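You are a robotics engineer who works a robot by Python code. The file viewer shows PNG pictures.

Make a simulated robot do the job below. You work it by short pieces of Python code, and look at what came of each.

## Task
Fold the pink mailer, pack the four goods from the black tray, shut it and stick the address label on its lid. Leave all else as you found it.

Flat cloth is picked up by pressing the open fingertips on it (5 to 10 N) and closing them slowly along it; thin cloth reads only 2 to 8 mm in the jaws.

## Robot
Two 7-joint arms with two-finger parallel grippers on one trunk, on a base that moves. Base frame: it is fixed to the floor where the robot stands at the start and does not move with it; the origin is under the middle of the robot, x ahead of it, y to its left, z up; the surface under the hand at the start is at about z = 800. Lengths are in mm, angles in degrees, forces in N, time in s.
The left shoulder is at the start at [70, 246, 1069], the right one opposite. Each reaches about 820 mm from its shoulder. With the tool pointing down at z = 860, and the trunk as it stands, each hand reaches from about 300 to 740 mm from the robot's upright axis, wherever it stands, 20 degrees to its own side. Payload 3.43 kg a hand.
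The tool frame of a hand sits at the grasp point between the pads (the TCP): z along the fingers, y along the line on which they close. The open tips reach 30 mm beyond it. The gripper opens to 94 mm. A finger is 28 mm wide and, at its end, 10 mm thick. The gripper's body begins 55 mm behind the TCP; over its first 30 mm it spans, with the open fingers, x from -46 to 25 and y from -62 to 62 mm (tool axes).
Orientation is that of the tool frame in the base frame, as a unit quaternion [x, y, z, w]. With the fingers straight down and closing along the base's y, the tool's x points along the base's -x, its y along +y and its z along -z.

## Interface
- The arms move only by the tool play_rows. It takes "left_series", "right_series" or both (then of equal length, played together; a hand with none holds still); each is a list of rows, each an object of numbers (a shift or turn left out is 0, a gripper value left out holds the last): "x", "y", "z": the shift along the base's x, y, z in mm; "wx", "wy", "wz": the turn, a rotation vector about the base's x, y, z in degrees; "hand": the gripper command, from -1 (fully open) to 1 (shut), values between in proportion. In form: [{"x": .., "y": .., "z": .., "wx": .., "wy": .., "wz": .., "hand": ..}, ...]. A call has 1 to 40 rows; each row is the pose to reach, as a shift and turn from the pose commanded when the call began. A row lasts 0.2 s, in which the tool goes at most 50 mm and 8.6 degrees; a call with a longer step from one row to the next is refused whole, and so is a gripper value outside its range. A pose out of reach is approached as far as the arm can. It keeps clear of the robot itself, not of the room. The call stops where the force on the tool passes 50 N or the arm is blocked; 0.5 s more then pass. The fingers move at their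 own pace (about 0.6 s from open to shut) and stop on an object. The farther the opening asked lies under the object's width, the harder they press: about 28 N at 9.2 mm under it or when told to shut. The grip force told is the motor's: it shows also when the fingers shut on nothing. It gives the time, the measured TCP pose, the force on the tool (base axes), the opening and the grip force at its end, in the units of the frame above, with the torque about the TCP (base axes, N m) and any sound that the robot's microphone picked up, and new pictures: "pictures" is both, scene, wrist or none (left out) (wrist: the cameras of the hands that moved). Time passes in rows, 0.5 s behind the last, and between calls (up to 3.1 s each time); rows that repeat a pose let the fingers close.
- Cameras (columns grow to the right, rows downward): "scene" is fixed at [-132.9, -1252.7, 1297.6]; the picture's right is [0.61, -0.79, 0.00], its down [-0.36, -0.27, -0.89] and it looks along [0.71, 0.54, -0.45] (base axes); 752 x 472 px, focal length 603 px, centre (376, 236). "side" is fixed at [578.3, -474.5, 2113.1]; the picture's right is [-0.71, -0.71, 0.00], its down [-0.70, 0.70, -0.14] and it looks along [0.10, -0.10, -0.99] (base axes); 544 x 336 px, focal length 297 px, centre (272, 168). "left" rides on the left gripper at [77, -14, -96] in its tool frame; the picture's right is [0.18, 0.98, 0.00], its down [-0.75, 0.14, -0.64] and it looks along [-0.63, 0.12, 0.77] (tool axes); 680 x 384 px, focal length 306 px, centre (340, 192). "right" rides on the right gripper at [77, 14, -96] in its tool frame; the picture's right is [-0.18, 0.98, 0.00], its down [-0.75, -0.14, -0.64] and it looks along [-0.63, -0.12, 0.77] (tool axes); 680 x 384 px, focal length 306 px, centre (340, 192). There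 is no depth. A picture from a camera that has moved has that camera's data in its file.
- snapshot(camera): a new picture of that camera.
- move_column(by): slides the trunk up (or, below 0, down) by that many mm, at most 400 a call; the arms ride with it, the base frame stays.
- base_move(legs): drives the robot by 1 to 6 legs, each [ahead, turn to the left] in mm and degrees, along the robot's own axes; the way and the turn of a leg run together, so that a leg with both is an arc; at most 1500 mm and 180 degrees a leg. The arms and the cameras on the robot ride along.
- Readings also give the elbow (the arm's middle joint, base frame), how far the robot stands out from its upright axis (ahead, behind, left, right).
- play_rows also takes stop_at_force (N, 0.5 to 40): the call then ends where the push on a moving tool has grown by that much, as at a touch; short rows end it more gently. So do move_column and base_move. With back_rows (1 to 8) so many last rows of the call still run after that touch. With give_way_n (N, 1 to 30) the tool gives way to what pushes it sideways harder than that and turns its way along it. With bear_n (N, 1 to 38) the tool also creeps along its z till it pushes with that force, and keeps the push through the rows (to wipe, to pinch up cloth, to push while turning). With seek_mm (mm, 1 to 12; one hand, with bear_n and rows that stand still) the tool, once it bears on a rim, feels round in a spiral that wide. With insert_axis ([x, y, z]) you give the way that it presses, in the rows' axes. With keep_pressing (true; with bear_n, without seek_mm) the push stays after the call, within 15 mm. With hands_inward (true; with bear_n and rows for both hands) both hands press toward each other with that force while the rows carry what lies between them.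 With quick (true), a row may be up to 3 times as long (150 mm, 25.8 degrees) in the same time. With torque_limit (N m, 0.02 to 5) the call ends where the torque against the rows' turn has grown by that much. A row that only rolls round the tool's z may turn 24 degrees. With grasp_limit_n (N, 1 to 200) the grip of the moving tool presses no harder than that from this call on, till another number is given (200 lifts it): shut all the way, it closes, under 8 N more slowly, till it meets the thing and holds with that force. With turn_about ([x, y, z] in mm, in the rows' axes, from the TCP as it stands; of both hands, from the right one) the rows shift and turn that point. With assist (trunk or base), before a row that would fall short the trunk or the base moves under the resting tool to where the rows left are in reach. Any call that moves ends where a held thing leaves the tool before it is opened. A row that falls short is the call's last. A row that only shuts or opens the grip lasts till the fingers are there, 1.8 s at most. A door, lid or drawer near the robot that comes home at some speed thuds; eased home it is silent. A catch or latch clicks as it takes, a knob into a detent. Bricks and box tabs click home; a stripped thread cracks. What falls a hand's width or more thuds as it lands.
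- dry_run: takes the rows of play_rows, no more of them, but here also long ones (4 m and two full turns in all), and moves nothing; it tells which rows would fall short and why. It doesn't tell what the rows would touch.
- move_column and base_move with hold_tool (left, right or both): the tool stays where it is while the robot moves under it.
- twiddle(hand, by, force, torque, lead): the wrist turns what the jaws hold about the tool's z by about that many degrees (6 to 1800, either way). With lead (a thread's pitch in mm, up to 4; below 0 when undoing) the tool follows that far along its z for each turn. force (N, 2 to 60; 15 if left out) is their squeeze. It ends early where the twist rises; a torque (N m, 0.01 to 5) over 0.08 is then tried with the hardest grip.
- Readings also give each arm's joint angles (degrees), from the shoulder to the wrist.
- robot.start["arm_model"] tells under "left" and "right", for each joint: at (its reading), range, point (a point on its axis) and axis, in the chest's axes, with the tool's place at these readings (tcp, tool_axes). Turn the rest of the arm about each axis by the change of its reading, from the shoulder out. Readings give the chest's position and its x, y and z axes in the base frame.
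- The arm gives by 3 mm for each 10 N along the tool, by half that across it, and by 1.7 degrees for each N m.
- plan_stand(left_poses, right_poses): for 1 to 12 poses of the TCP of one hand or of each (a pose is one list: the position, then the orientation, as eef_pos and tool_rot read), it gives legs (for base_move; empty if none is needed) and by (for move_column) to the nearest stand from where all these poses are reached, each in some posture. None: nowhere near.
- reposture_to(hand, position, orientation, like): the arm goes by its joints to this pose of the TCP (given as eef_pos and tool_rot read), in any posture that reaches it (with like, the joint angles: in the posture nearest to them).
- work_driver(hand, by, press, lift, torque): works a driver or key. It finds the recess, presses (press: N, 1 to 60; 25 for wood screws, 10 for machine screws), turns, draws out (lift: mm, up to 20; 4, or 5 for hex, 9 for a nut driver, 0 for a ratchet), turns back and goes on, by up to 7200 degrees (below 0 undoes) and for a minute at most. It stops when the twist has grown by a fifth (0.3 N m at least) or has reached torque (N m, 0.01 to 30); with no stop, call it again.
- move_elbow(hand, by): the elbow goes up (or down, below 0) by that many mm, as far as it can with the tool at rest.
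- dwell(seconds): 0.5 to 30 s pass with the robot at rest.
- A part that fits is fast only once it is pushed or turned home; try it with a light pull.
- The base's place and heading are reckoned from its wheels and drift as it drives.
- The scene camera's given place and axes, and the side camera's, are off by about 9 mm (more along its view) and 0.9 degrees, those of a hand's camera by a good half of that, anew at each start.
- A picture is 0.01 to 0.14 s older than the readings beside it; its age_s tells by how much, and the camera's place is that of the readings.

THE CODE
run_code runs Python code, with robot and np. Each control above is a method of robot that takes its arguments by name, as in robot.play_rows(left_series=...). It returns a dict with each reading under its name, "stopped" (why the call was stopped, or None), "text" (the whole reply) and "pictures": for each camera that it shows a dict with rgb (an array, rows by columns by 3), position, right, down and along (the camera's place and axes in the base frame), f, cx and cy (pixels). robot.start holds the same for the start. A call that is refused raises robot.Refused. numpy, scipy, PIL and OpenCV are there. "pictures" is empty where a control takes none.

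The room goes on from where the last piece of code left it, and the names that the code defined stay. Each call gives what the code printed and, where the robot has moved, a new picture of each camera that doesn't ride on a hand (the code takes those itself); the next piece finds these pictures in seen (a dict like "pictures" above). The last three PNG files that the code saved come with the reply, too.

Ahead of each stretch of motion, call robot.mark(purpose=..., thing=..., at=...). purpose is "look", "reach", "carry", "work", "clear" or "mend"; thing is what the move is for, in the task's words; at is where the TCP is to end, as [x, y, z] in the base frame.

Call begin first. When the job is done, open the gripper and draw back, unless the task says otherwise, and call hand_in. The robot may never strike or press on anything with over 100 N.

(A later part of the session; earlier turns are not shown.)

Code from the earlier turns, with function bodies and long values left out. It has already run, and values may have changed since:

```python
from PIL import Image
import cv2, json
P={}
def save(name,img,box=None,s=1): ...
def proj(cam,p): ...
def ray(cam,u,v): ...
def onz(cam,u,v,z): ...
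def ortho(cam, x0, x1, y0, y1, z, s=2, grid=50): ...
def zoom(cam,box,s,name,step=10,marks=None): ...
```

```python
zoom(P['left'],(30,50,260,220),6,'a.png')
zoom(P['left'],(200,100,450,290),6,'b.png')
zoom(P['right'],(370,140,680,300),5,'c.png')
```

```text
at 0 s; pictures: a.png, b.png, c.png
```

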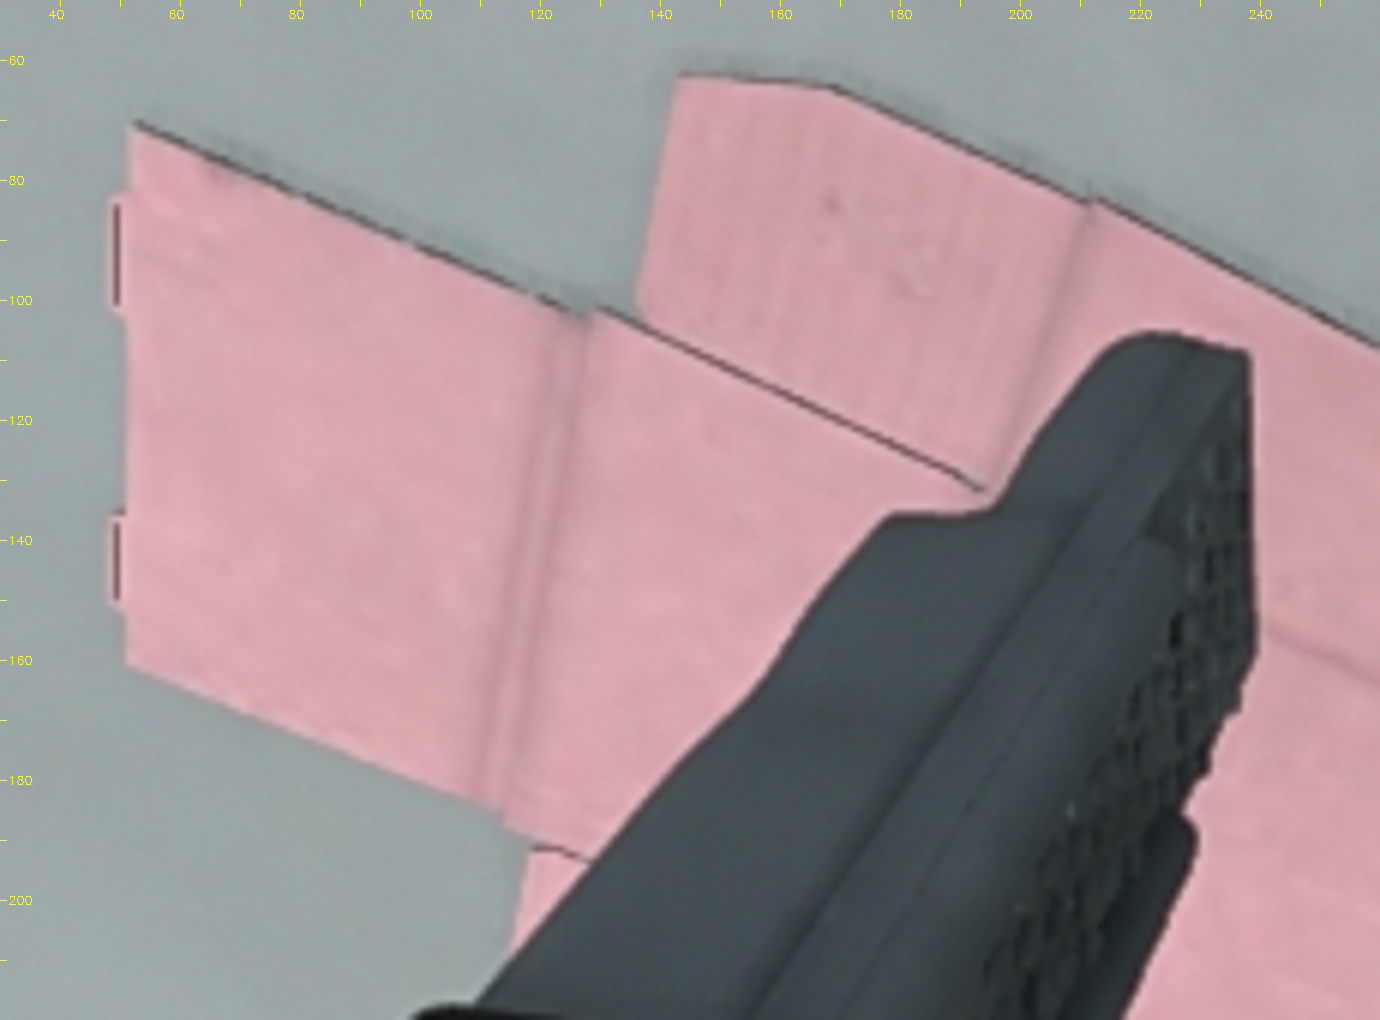

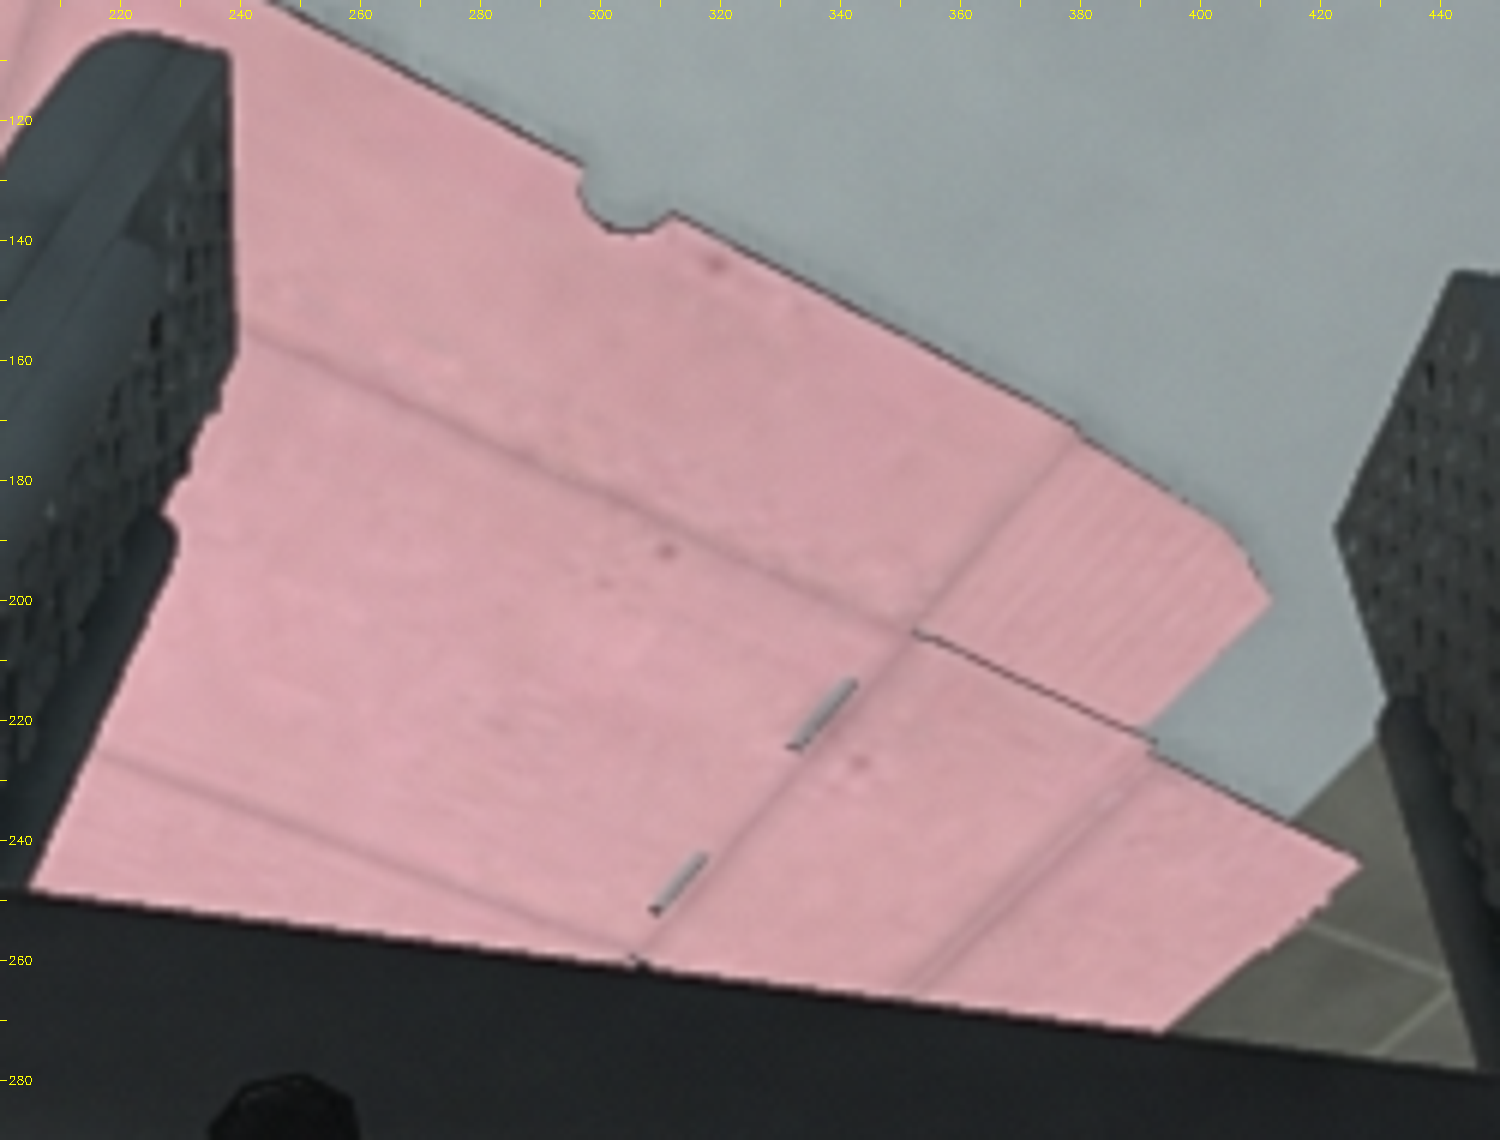

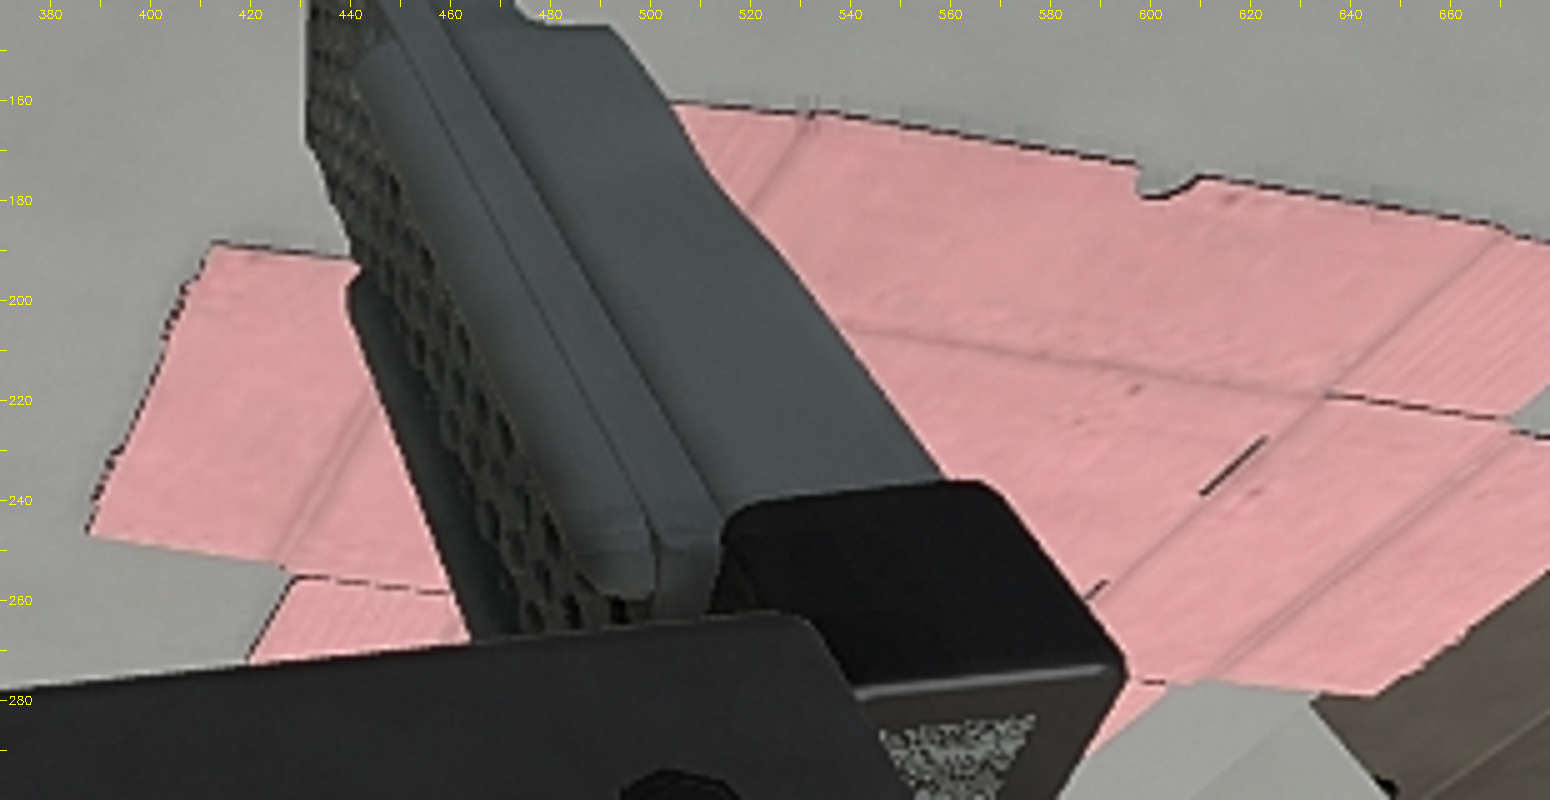

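```python
from scipy.optimize import least_squares
from scipy.spatial.transform import Rotation as Rot
np.set_printoptions(precision=1,suppress=True,linewidth=160)
obs={
'RIF':dict(left=(52,70.5),right=(412.5,188.8),scene=(246.5,210.8),side=(250.4,217.4)),
'RIB':dict(left=(50.8,160.7),right=(387.2,246.5),scene=(311,196),side=(237.2,187.6)),
'LIF':dict(left=(427,244),scene=(166.4,139),side=(128.4,275)),
'LIB':dict(right=(645.5,279),scene=(218,130.3),side=(116,242.4)),
'FWR':dict(left=(212,83.7),right=(532.5,162.5),scene=(180.5,193),side=(223.8,251.4)),
'FWL':dict(left=(379.5,171.5),right=(669.5,185.6),scene=(151,160.6),side=(170.8,276.2)),
'BFL':dict(left=(352,205.3),right=(635,219),scene=(181.6,155.6),side=(163.6,260.4)),
'BFR':dict(left=(194.5,132),scene=(215.6,186),side=(217.8,235.6)),
'BBL':dict(left=(305,259.5),scene=(241.8,145),side=(150.6,225.2)),
'BBR':dict(scene=(281.6,172.2),side=(203.6,201)),
'dot1':dict(left=(311.3,191.8),right=(597,217.8),scene=(193.8,162.6)),
'dot2':dict(left=(343.3,227.2),right=(621,238.4),scene=(199.4,150.4)),
'HL':dict(scene=(269.8,140.8),side=(145.4,208)),
'HR':dict(scene=(310.5,166.6),side=(196,185.4)),
'TL':dict(scene=(322,132.8),side=(134.4,175.6)),
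'TR':dict(scene=(361.6,154.8),side=(179.6,155.6)),
'WR':dict(scene=(367.4,164.6),side=(197.6,155.2)),
'T1':dict(left=(531.5,120),scene=(70,160),side=(159.6,326.4)),
'labFL':dict(scene=(311,184.5),side=(264,186.6),right=(336,252.5)),
'labFR':dict(scene=(332,197.6),side=(279.8,178.4),right=(289.5,248.5)),
'labBR':dict(scene=(382.5,183.7),side=(267.4,154)),
'labBL':dict(scene=(359.5,172),side=(251.4,162)),
'mFL':dict(scene=(317.8,266.7),side=(314,188.4)),
'mFR':dict(scene=(363.3,302.5),side=(340,174),right=(126.5,155)),
'mBR':dict(scene=(415.2,282),side=(328.8,154.4),right=(145.5,207)),
'mBL':dict(scene=(367.5,250.3),side=(303,167.6)),
'rFL':dict(scene=(374,247.8),side=(302.2,165.4)),
'rFR':dict(scene=(400.3,263),side=(315.4,157)),
'rBR':dict(scene=(424.8,253.7),side=(308.8,146.6)),
'rBL':dict(scene=(398.3,238.7),side=(295.4,154.6)),
'yFL':dict(scene=(420,241.2),side=(298.4,146.6)),
'yBL':dict(scene=(442.5,234.7),side=(294,136.4)),
'pFL':dict(scene=(439.3,228.7),side=(288.4,136)),
'dBR':dict(scene=(399.6,185.3),side=(269,147)),
'dBL':dict(scene=(365,168),side=(244.4,159.2)),
'dFR':dict(scene=(354,198),side=(281,170)),
}
flat=['RIF','RIB','LIF','LIB','FWR','FWL','BFL','BFR','BBL','BBR','dot1','dot2','HL','HR','TL','TR','WR']
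cams=['scene','side','left','right']
def adj(cam,p):
    R=Rot.from_rotvec(np.radians(p[3:6])).as_matrix()
    c=dict(cam); c['position']=np.asarray(cam['position'])+p[:3]
    for k in ['right','down','along']: c[k]=R@np.asarray(cam[k])
    return c
names=list(obs)
def res(x):
    C={c:adj(P[c],x[6*i:6*i+6]) for i,c in enumerate(cams)}
    zt=x[24]; pts=x[25:].reshape(-1,3); r=[]
    for n,p in zip(names,pts):
        for c,uv in obs[n].items(): r+=list((proj(C[c],p)-uv)/0.5)
        if n in flat: r.append((p[2]-zt-2)/(1 if n[0] in 'Bd' else 2))
        if n=='T1': r.append((p[2]-zt)/0.5)
    for i,c in enumerate(cams):
        s=(6,0.55) if i<2 else (3,0.3)
        r+=list(x[6*i:6*i+3]/s[0])+list(x[6*i+3:6*i+6]/s[1])
    r.append((zt-800)/5)
    return np.array(r)
x0=np.r_[np.zeros(24),800,np.concatenate([onz(P['side'],*obs[n]['side'],800) if 'side' in obs[n] else onz(P['left'],*obs[n]['left'],800) for n in names])]
s=least_squares(res,x0,loss='soft_l1')
print(s.cost,np.round(s.x[:24].reshape(4,6),2).tolist(),s.x[24])
PT=dict(zip(names,s.x[25:].reshape(-1,3)))
C={c:adj(P[c],s.x[6*i:6*i+6]) for i,c in enumerate(cams)}
for n in names: print(n,PT[n],{c:np.round(proj(C[c],PT[n])-uv,1).tolist() for c,uv in obs[n].items()})
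```

```text
21.113165895596705 [[2.94, -1.31, 1.81, -0.13, -0.4, -1.17], [-1.71, -1.63, 2.84, 0.14, -0.12, -0.61], [-0.08, -1.77, 0.26, -0.37, 0.26, -0.02], [-0.17, 3.35, -1.33, -0.01, 0.52, 0.35]] 799.6518369610875
RIF [ 620.6 -381.9  800.4] {'left': [-0.1, 0.3], 'right': [-0.1, -0.1], 'scene': [-0.1, -0.0], 'side': [0.2, 0.3]}
RIB [ 757.6 -434.5  800.7] {'left': [-0.0, -0.2], 'right': [0.1, 0.2], 'scene': [-0.1, -0.0], 'side': [-0.0, -0.4]}
LIF [823.8 153.3 801.7] {'left': [-0.1, -0.4], 'scene': [-0.1, -0.3], 'side': [-0.4, -0.3]}
LIB [960.5 101.7 802. ] {'right': [-0.2, 0.2], 'scene': [-0.2, 0.2], 'side': [-0.2, 0.4]}
FWR [ 600.9 -199.5  801.2] {'left': [0.0, -0.2], 'right': [0.1, 0.0], 'scene': [0.7, -0.2], 'side': [0.1, 0.3]}
FWL [688.1  29.1 801.1] {'left': [-0.2, 0.1], 'right': [0.4, -0.0], 'scene': [0.4, 0.5], 'side': [0.3, 0.1]}
BFL [759.5   4.2 801.7] {'left': [0.2, 0.1], 'right': [-0.1, -0.2], 'scene': [-0.0, -0.3], 'side': [0.4, -0.5]}
BFR [ 671.4 -227.5  801.5] {'left': [-0.1, -0.0], 'scene': [-0.3, 0.0], 'side': [-0.7, -0.4]}
BBL [909.2 -54.  801.9] {'left': [0.0, -0.1], 'scene': [0.1, 0.1], 'side': [-0.1, -0.1]}
BBR [ 820.  -287.2  802.3] {'scene': [0.1, 0.5], 'side': [-0.3, 0.1]}
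dot1 [744.2 -63.  801.6] {'left': [0.0, 0.1], 'right': [-0.0, -0.2], 'scene': [0.1, -0.3]}
dot2 [811.1  -0.1 801.7] {'left': [0.1, 0.1], 'right': [-0.2, 0.1], 'scene': [-0.3, 0.1]}
HL [979.6 -87.8 802.2] {'scene': [0.1, 0.1], 'side': [-0.0, 0.1]}
HR [ 893.4 -312.1  801.8] {'scene': [0.0, 0.0], 'side': [-0.0, 0.0]}
TL [1122.1 -150.7  802.1] {'scene': [-0.2, 0.1], 'side': [-0.0, -0.3]}
TR [1043.4 -353.   800.3] {'scene': [0.0, -0.2], 'side': [0.1, 0.1]}
WR [ 988.4 -412.3  801.5] {'scene': [-0.2, 0.0], 'side': [0.0, -0.4]}
T1 [573.8 199.3 799.6] {'left': [0.0, 0.1], 'scene': [0.1, 0.0], 'side': [0.3, 0.2]}
labFL [ 669.  -517.8  874.5] {'scene': [-0.0, 0.0], 'side': [0.2, -0.1], 'right': [0.1, 0.0]}
labFR [ 646.8 -588.9  873.3] {'scene': [0.1, -0.3], 'side': [0.0, -0.2], 'right': [0.0, -0.3]}
labBR [ 755.5 -624.7  874.5] {'scene': [0.1, -0.0], 'side': [-0.0, 0.3]}
labBL [ 778.2 -551.5  875.4] {'scene': [0.2, -0.0], 'side': [-0.0, 0.7]}
mFL [ 513.2 -668.1  814.5] {'scene': [-0.1, 0.0], 'side': [-0.0, -0.4]}
mFR [ 472.5 -792.8  813.3] {'scene': [-0.2, 0.3], 'side': [0.1, 0.3], 'right': [-0.0, 0.6]}
mBR [ 568.8 -822.7  814.2] {'scene': [0.1, -0.1], 'side': [-0.0, 0.0], 'right': [0.0, -0.2]}
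mBL [ 608.9 -698.6  814.4] {'scene': [0.1, -0.0], 'side': [-0.0, 0.3]}
rFL [ 619.5 -704.5  816.6] {'scene': [-0.1, 0.0], 'side': [0.0, -0.2]}
rFR [ 602.6 -771.4  816.2] {'scene': [0.1, -0.0], 'side': [-0.0, 0.2]}
rBR [ 656.2 -785.6  815.3] {'scene': [0.0, -0.0], 'side': [-0.0, 0.1]}
rBL [ 674.3 -718.2  816.5] {'scene': [-0.0, 0.0], 'side': [0.0, -0.1]}
yFL [ 690.1 -754.   815.9] {'scene': [-0.1, 0.0], 'side': [0.0, -0.2]}
yBL [ 736.  -773.3  816.5] {'scene': [-0.0, 0.0], 'side': [0.0, -0.0]}
pFL [ 754.3 -755.8  816.6] {'scene': [0.1, -0.0], 'side': [-0.0, 0.3]}
dBR [ 773.1 -652.4  872.2] {'scene': [0.0, -0.0], 'side': [-0.0, 0.0]}
dBL [ 810.  -541.   872.4] {'scene': [0.1, -0.0], 'side': [-0.0, 0.2]}
dFR [ 670.6 -620.7  871.9] {'scene': [-0.2, 0.0], 'side': [0.0, -1.1]}
at 0 s; pictures: none, as the robot has not moved
```

```python
CAL={c:s.x[6*i:6*i+6].copy() for i,c in enumerate(cams)}
def Rz(a): 
    a=np.radians(a); return np.array([[np.cos(a),-np.sin(a),0],[np.sin(a),np.cos(a),0],[0,0,1]])
O0=np.array([790.,-141.1,0]); A0=-21.0
def ortho2(cam,O,A,x0,x1,y0,y1,z,s=2,grid=50):
    H=int((x1-x0)*s);W=int((y1-y0)*s)
    xs=x1-(np.arange(H)+.5)/s; ys=y1-(np.arange(W)+.5)/s
    X,Y=np.meshgrid(xs,ys,indexing='ij')
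    pts=np.stack([X,Y,np.full_like(X,z)],-1)@Rz(A).T+O
    uv=proj(cam,pts).astype(np.float32)
    im=cv2.remap(np.ascontiguousarray(cam['rgb']),uv[...,0]-0.5,uv[...,1]-0.5,cv2.INTER_CUBIC)
    bad=((pts-cam['position'])@cam['along'])<=0; im[bad]=0
    if grid:
        for x in np.arange(np.ceil(x0/grid)*grid,x1,grid):
            r=int((x1-x)*s); cv2.putText(im,str(int(x)),(2,r+4),0,0.4,(255,255,0),1)
            for y in np.arange(np.ceil(y0/grid)*grid,y1,grid):
                c=int((y1-y)*s); cv2.drawMarker(im,(c,r),(0,0,255),cv2.MARKER_CROSS,6,1)
        for y in np.arange(np.ceil(y0/grid)*grid,y1,grid):
            c=int((y1-y)*s); cv2.putText(im,str(int(y)),(c-12,12),0,0.4,(255,255,0),1)
    return im
for n in names: print(n,Rz(A0).T@(PT[n]-O0))
save('a.png',ortho2(C['side'],O0,A0,-320,420,-850,360,801.5,1.3,50))
save('b.png',ortho2(C['left'],O0,A0,-180,130,-310,310,801.5,2.5,20))
save('c.png',ortho2(C['scene'],O0,A0,-180,420,-310,310,801.5,2,20))
```

```text
RIF [ -71.9 -285.5  800.4]
RIB [  74.9 -285.5  800.7]
LIF [-73.9 286.9 801.7]
LIB [ 72.1 287.7 802. ]
FWR [-155.6 -122.3  801.2]
FWL [-156.1  122.4  801.1]
BFL [-80.6 124.7 801.7]
BFR [ -79.7 -123.1  801.5]
BBL [ 80.1 124.  801.9]
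BBR [  80.4 -125.6  802.3]
dot1 [-70.8  56.5 801.6]
dot2 [-30.8 139.2 801.7]
HL [157.9 117.7 802.2]
HR [ 157.8 -122.6  801.8]
TL [313.5 110.  802.1]
TR [ 312.5 -107.   800.3]
WR [ 282.4 -182.1  801.5]
T1 [-323.8  240.3  799.6]
labFL [  22.  -395.1  874.5]
labFR [  26.8 -469.4  873.3]
labBR [ 141.1 -463.9  874.5]
labBL [ 136.1 -387.4  875.4]
mFL [ -69.6 -591.2  814.5]
mFR [ -62.8 -722.2  813.3]
mBR [  37.8 -715.6  814.2]
mBL [  30.7 -585.4  814.4]
rFL [  42.7 -587.   816.6]
rFR [  50.9 -655.6  816.2]
rBR [ 106.1 -649.6  815.3]
rBL [  98.8 -580.2  816.5]
yFL [ 126.4 -608.   815.9]
yBL [ 176.1 -609.5  816.5]
pFL [ 187.  -586.7  816.6]
dBR [ 167.4 -483.4  872.2]
dBL [ 162.  -366.2  872.4]
dFR [  60.4 -490.5  871.9]
at 0 s; pictures: a.png, b.png, c.png
```

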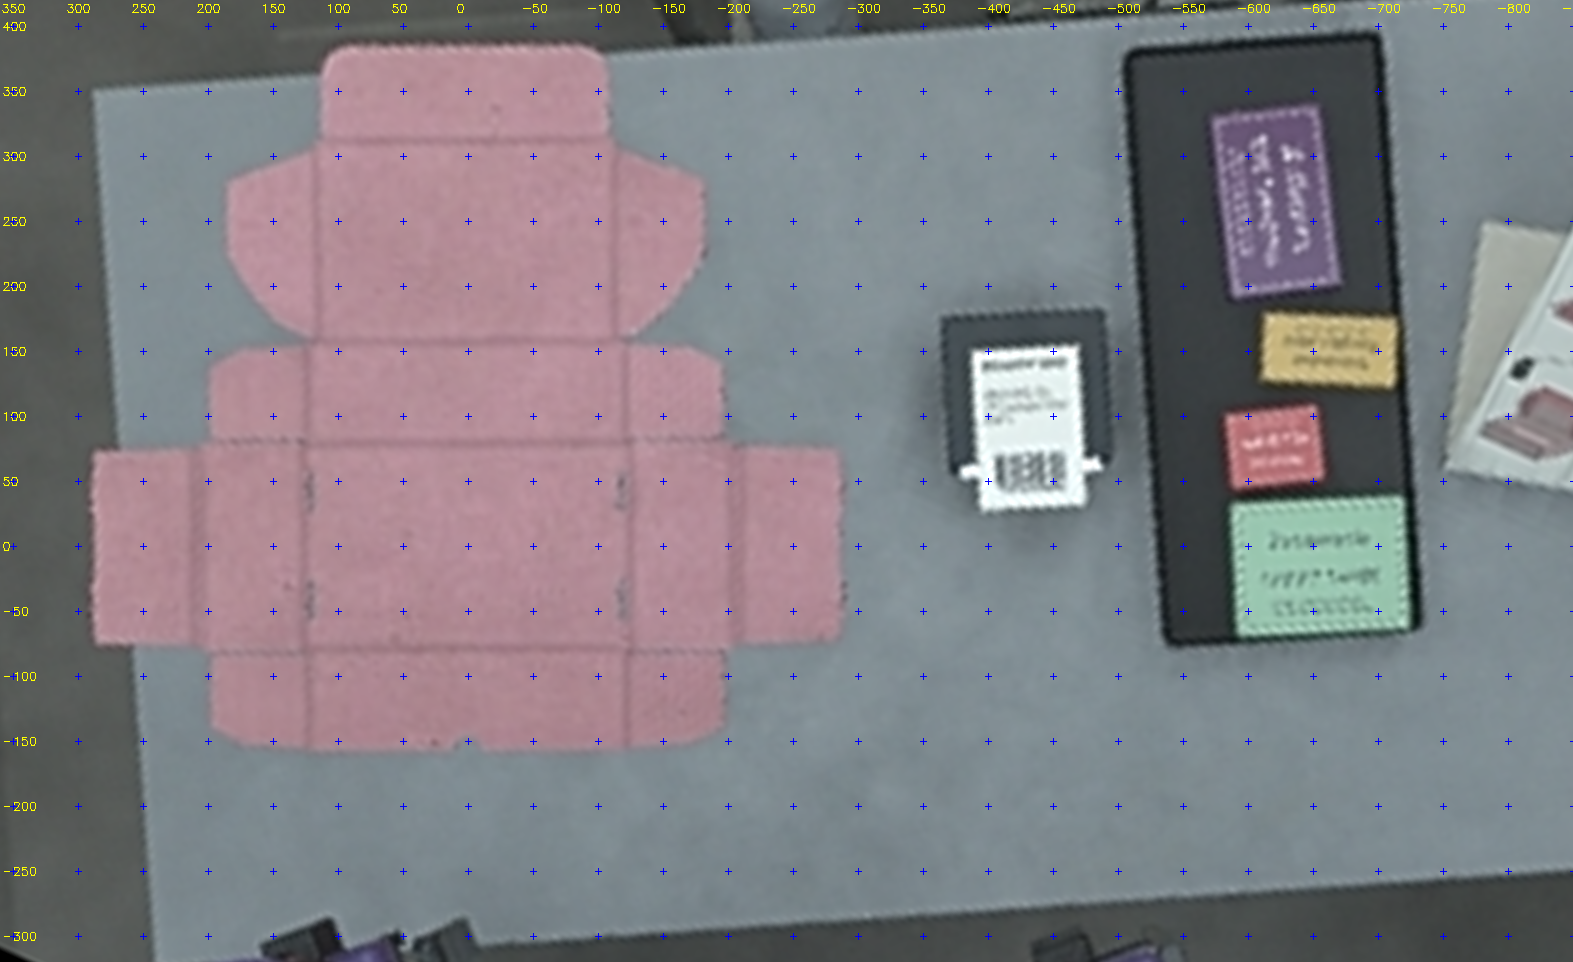

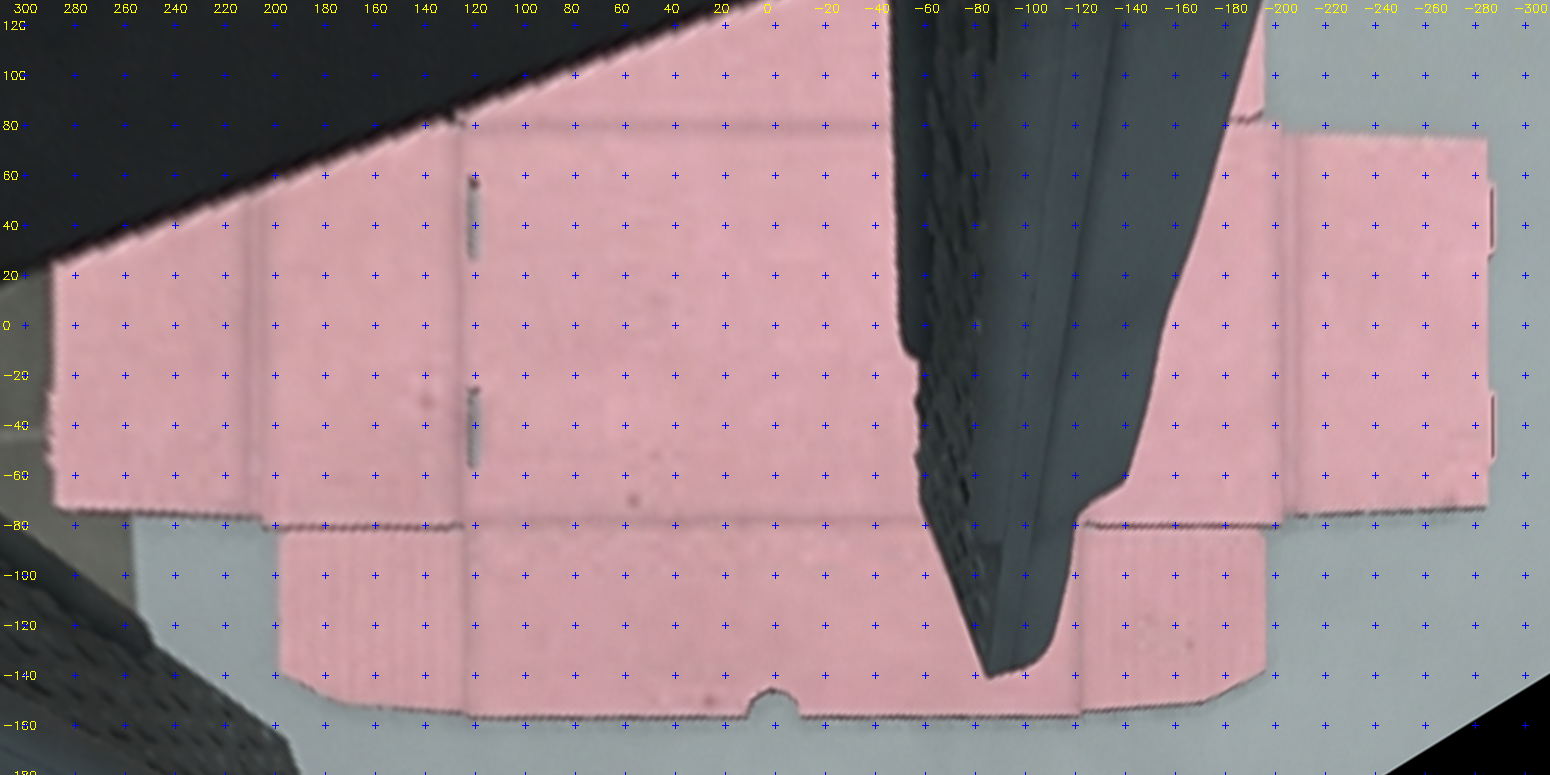

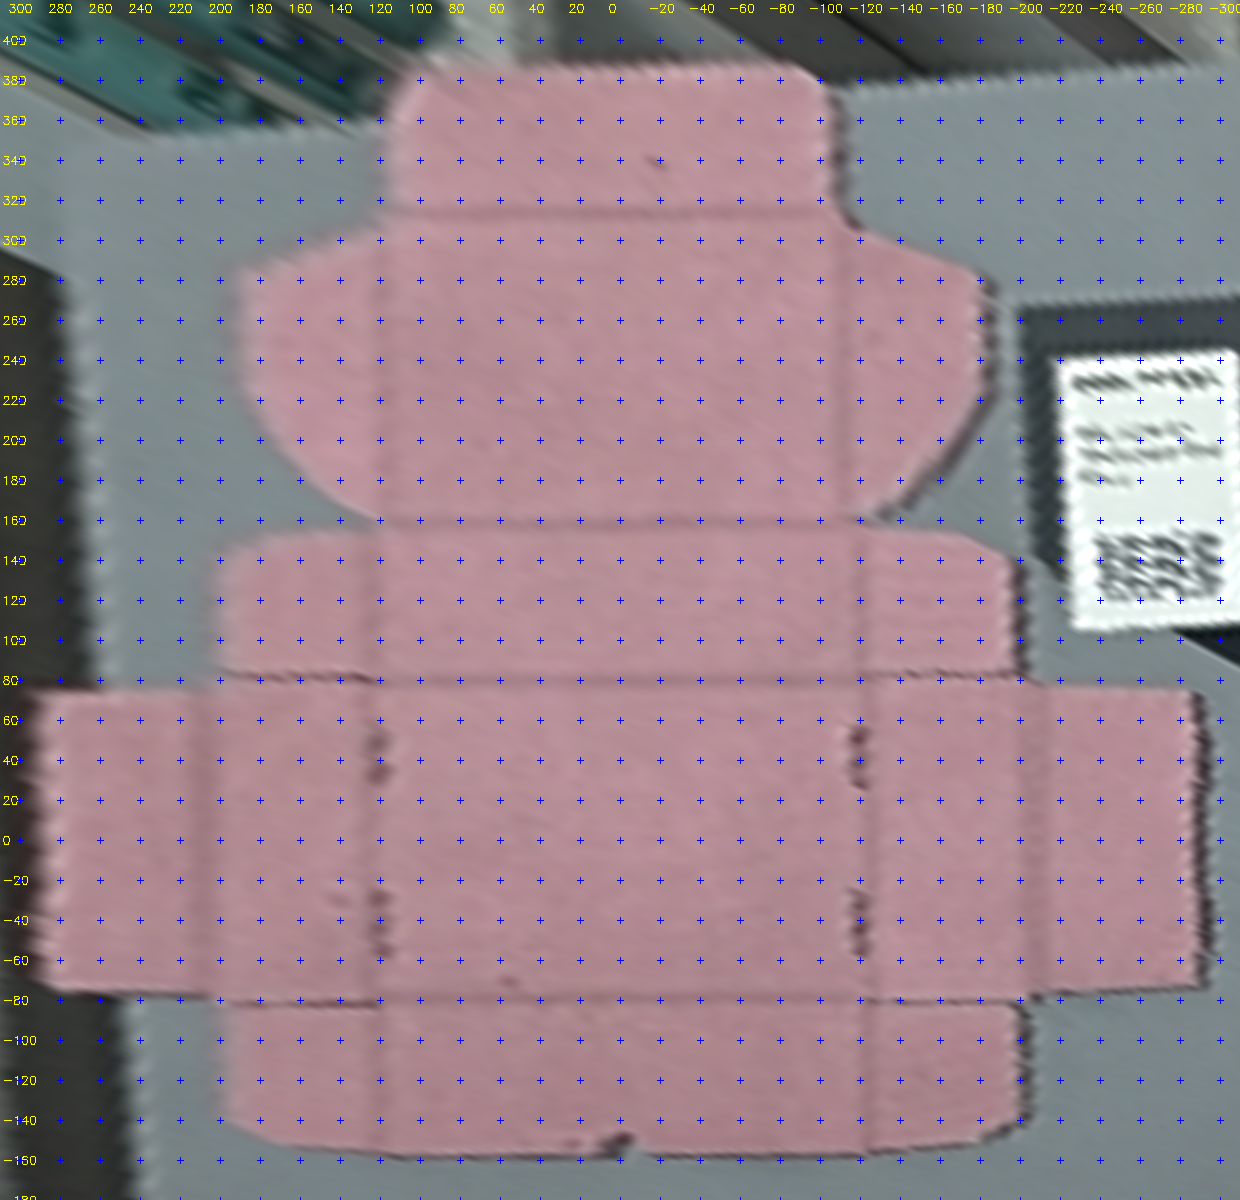

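```python
AM=robot.start['arm_model']
def fk(h,q,full=False):
    m=AM[h]; R=np.eye(3); t=np.zeros(3); pts=[]; axs=[]
    for i in range(7):
        a=np.array(m['axis'][i],float); a/=np.linalg.norm(a); p=np.array(m['point'][i],float)
        pts.append(R@p+t); axs.append(R@a)
        Ri=Rot.from_rotvec(a*np.radians(q[i]-m['at'][i])).as_matrix()
        t=R@(p-Ri@p)+t; R=R@Ri
    pos=R@np.array(m['tcp'])+t; Rt=R@np.array(m['tool_axes']).T
    return (pos,Rt,np.array(pts),np.array(axs)) if full else (pos,Rt)
def ik(h,pos,Rt,q0,iters=60):
    lo,hi=np.array(AM[h]['range']).T; q=np.array(q0,float); mid=(lo+hi)/2
    for k in range(iters):
        p,R,pts,axs=fk(h,q,True)
        e=np.r_[(pos-p)/200,Rot.from_matrix(Rt@R.T).as_rotvec()]
        if np.linalg.norm(e)<1e-3 and k>2: break
        J=np.r_[np.cross(axs,p-pts).T/200,axs.T]
        w=np.ones(7); 
        for _ in range(2):
            Jw=J*w; Ji=Jw.T@np.linalg.inv(Jw@Jw.T+1e-3*np.eye(6))
            g=-0.05*((q-mid)/((hi-lo)/2))**7
            dq=w*(Ji@e+(np.eye(7)-Ji@Jw)@g)
            bad=((q+np.degrees(dq)>hi-2)&(dq>0))|((q+np.degrees(dq)<lo+2)&(dq<0))
            if not bad.any(): break
            w[bad]=0.02
        dq=np.degrees(dq); dq*=min(1,15/np.abs(dq).max())
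        q=np.clip(q+dq,lo+1,hi-1)
    p,R=fk(h,q)
    return q,np.linalg.norm(pos-p),np.degrees(Rot.from_matrix(Rt@R.T).magnitude())
for h in ['left','right']: print(fk(h,AM[h]['at']))
zoom(P['scene'],(20,0,220,140),7,'a.png')
zoom(P['side'],(150,230,370,336),7,'b.png')
print(robot.start['left_joint angles'],type(robot.start['left_eef_pos']))
print([m for m in dir(robot) if not m.startswith('_')])
```

```text
(array([517.8, -54.5,  -3.7]), array([[-1., -0.,  0.],
       [-0.,  1., -0.],
       [-0., -0., -1.]]))
(array([ 365.7, -458.6,   29.1]), array([[-1., -0.,  0.],
       [-0.,  1., -0.],
       [-0., -0., -1.]]))
[142.5, -14.7, 37.3, 59.9, 18.0, -98.4, 69.9] <class 'list'>
['Refused', 'start']
at 0 s; pictures: a.png, b.png
```

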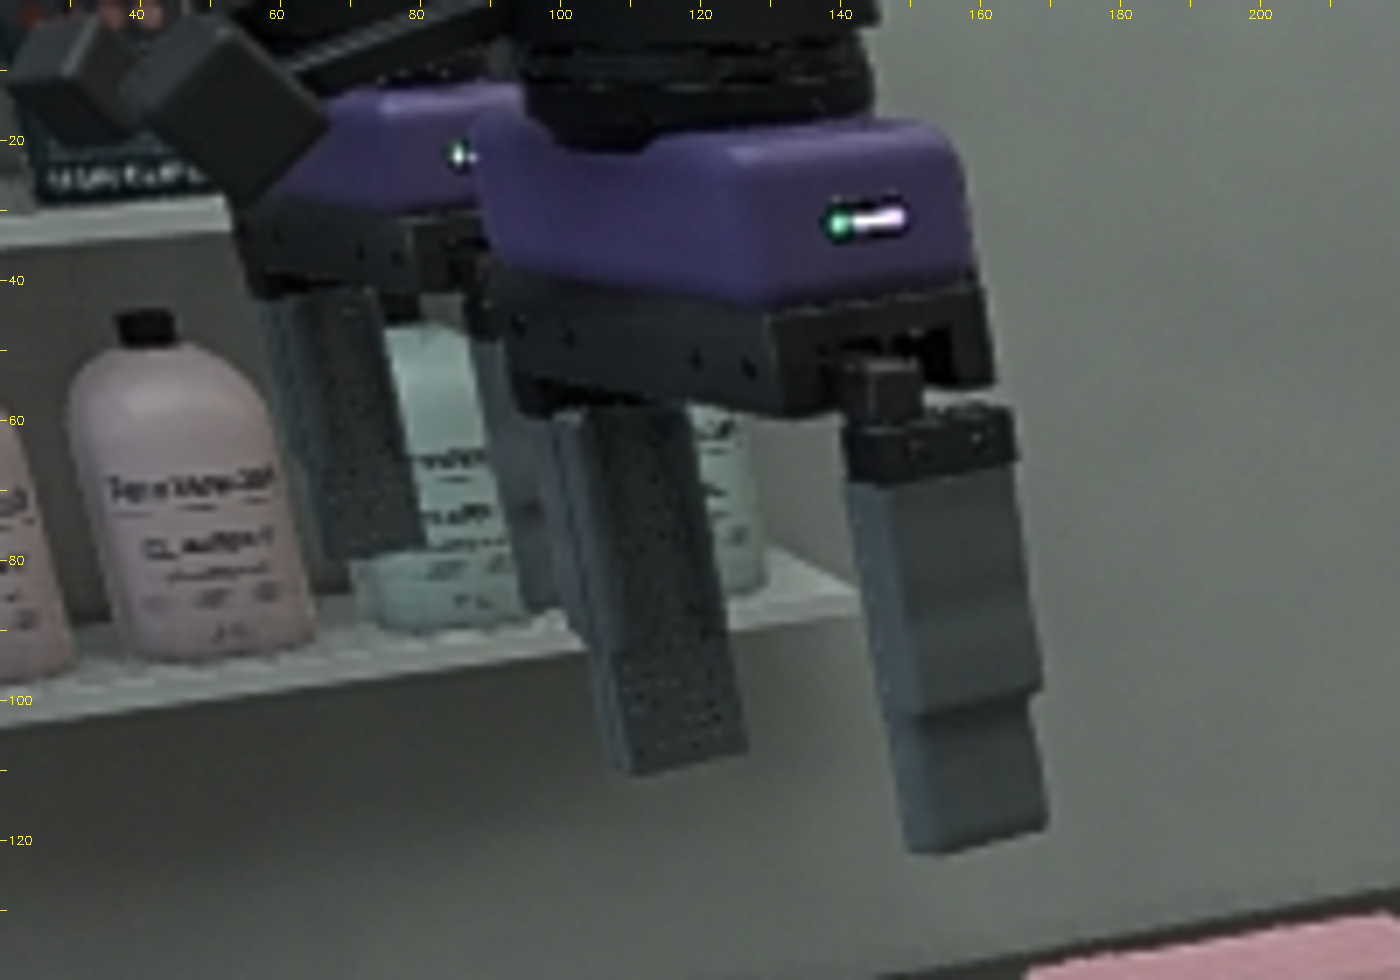

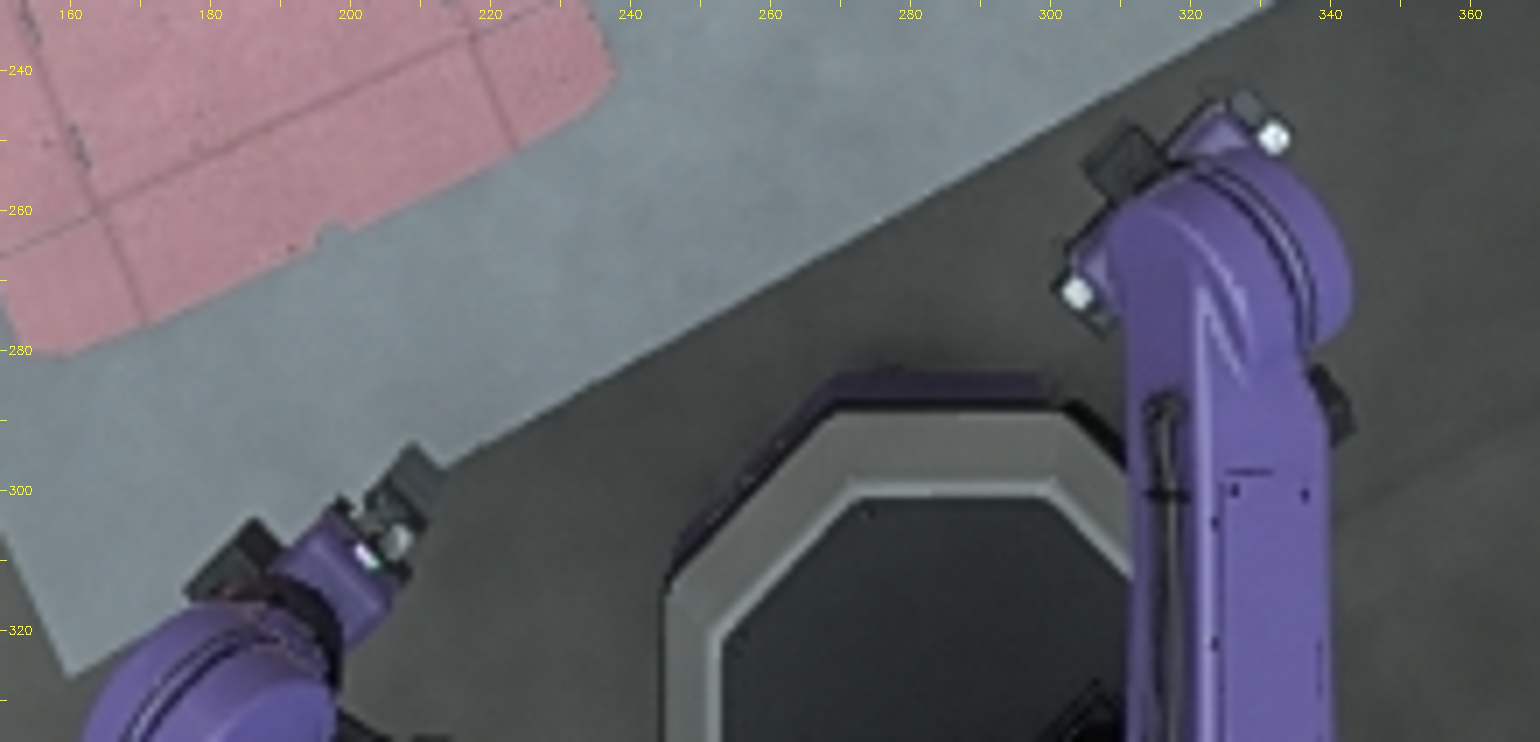

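```python
def pose_of(r,h):
    return np.array(r[h+'_eef_pos'],float),Rot.from_quat(r[h+'_tool_rot']).as_matrix()
def toolcam(cam,p,R):
    c=dict(cam); c['position']=R.T@(np.asarray(cam['position'])-p)
    for k in ['right','down','along']: c[k]=R.T@np.asarray(cam[k])
    return c
for h,nm in [('left','a.png'),('right','b.png')]:
    tc=toolcam(C[h],*pose_of(robot.start,h))
    print({k:np.round(v,4).tolist() for k,v in tc.items() if k in ['position','right','down','along']})
    sc=8; ys=np.arange(-85,85,1/sc); zs=np.arange(-70,45,1/sc)
    Z,Y=np.meshgrid(zs,ys,indexing='ij')
    uv=proj(tc,np.stack([np.full_like(Z,14),Y,Z],-1)).astype(np.float32)
    im=cv2.remap(np.ascontiguousarray(tc['rgb']),uv[...,0]-.5,uv[...,1]-.5,cv2.INTER_CUBIC)
    im=(255*(im/255.)**0.6).astype(np.uint8)
    for y in range(-80,85,10):
        cv2.putText(im,str(y),(int((y+85)*sc)-10,12),0,0.4,(255,255,0),1)
        for z in range(-60,45,10): cv2.drawMarker(im,(int((y+85)*sc),int((z+70)*sc)),(255,0,0),cv2.MARKER_CROSS,6,1)
    for z in range(-60,45,10): cv2.putText(im,str(z),(2,int((z+70)*sc)+4),0,0.4,(255,255,0),1)
    save(nm,im)
```

```text
{'position': [75.8761, -17.6672, -96.063], 'right': [0.1837, 0.9829, 0.0065], 'down': [-0.7559, 0.1455, -0.6384], 'along': [-0.6285, 0.1124, 0.7696]}
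{'position': [76.4364, 18.3888, -94.4378], 'right': [-0.1816, 0.9833, 0.0034], 'down': [-0.7601, -0.1382, -0.6349], 'along': [-0.6238, -0.1179, 0.7726]}
at 0 s; pictures: a.png, b.png
```

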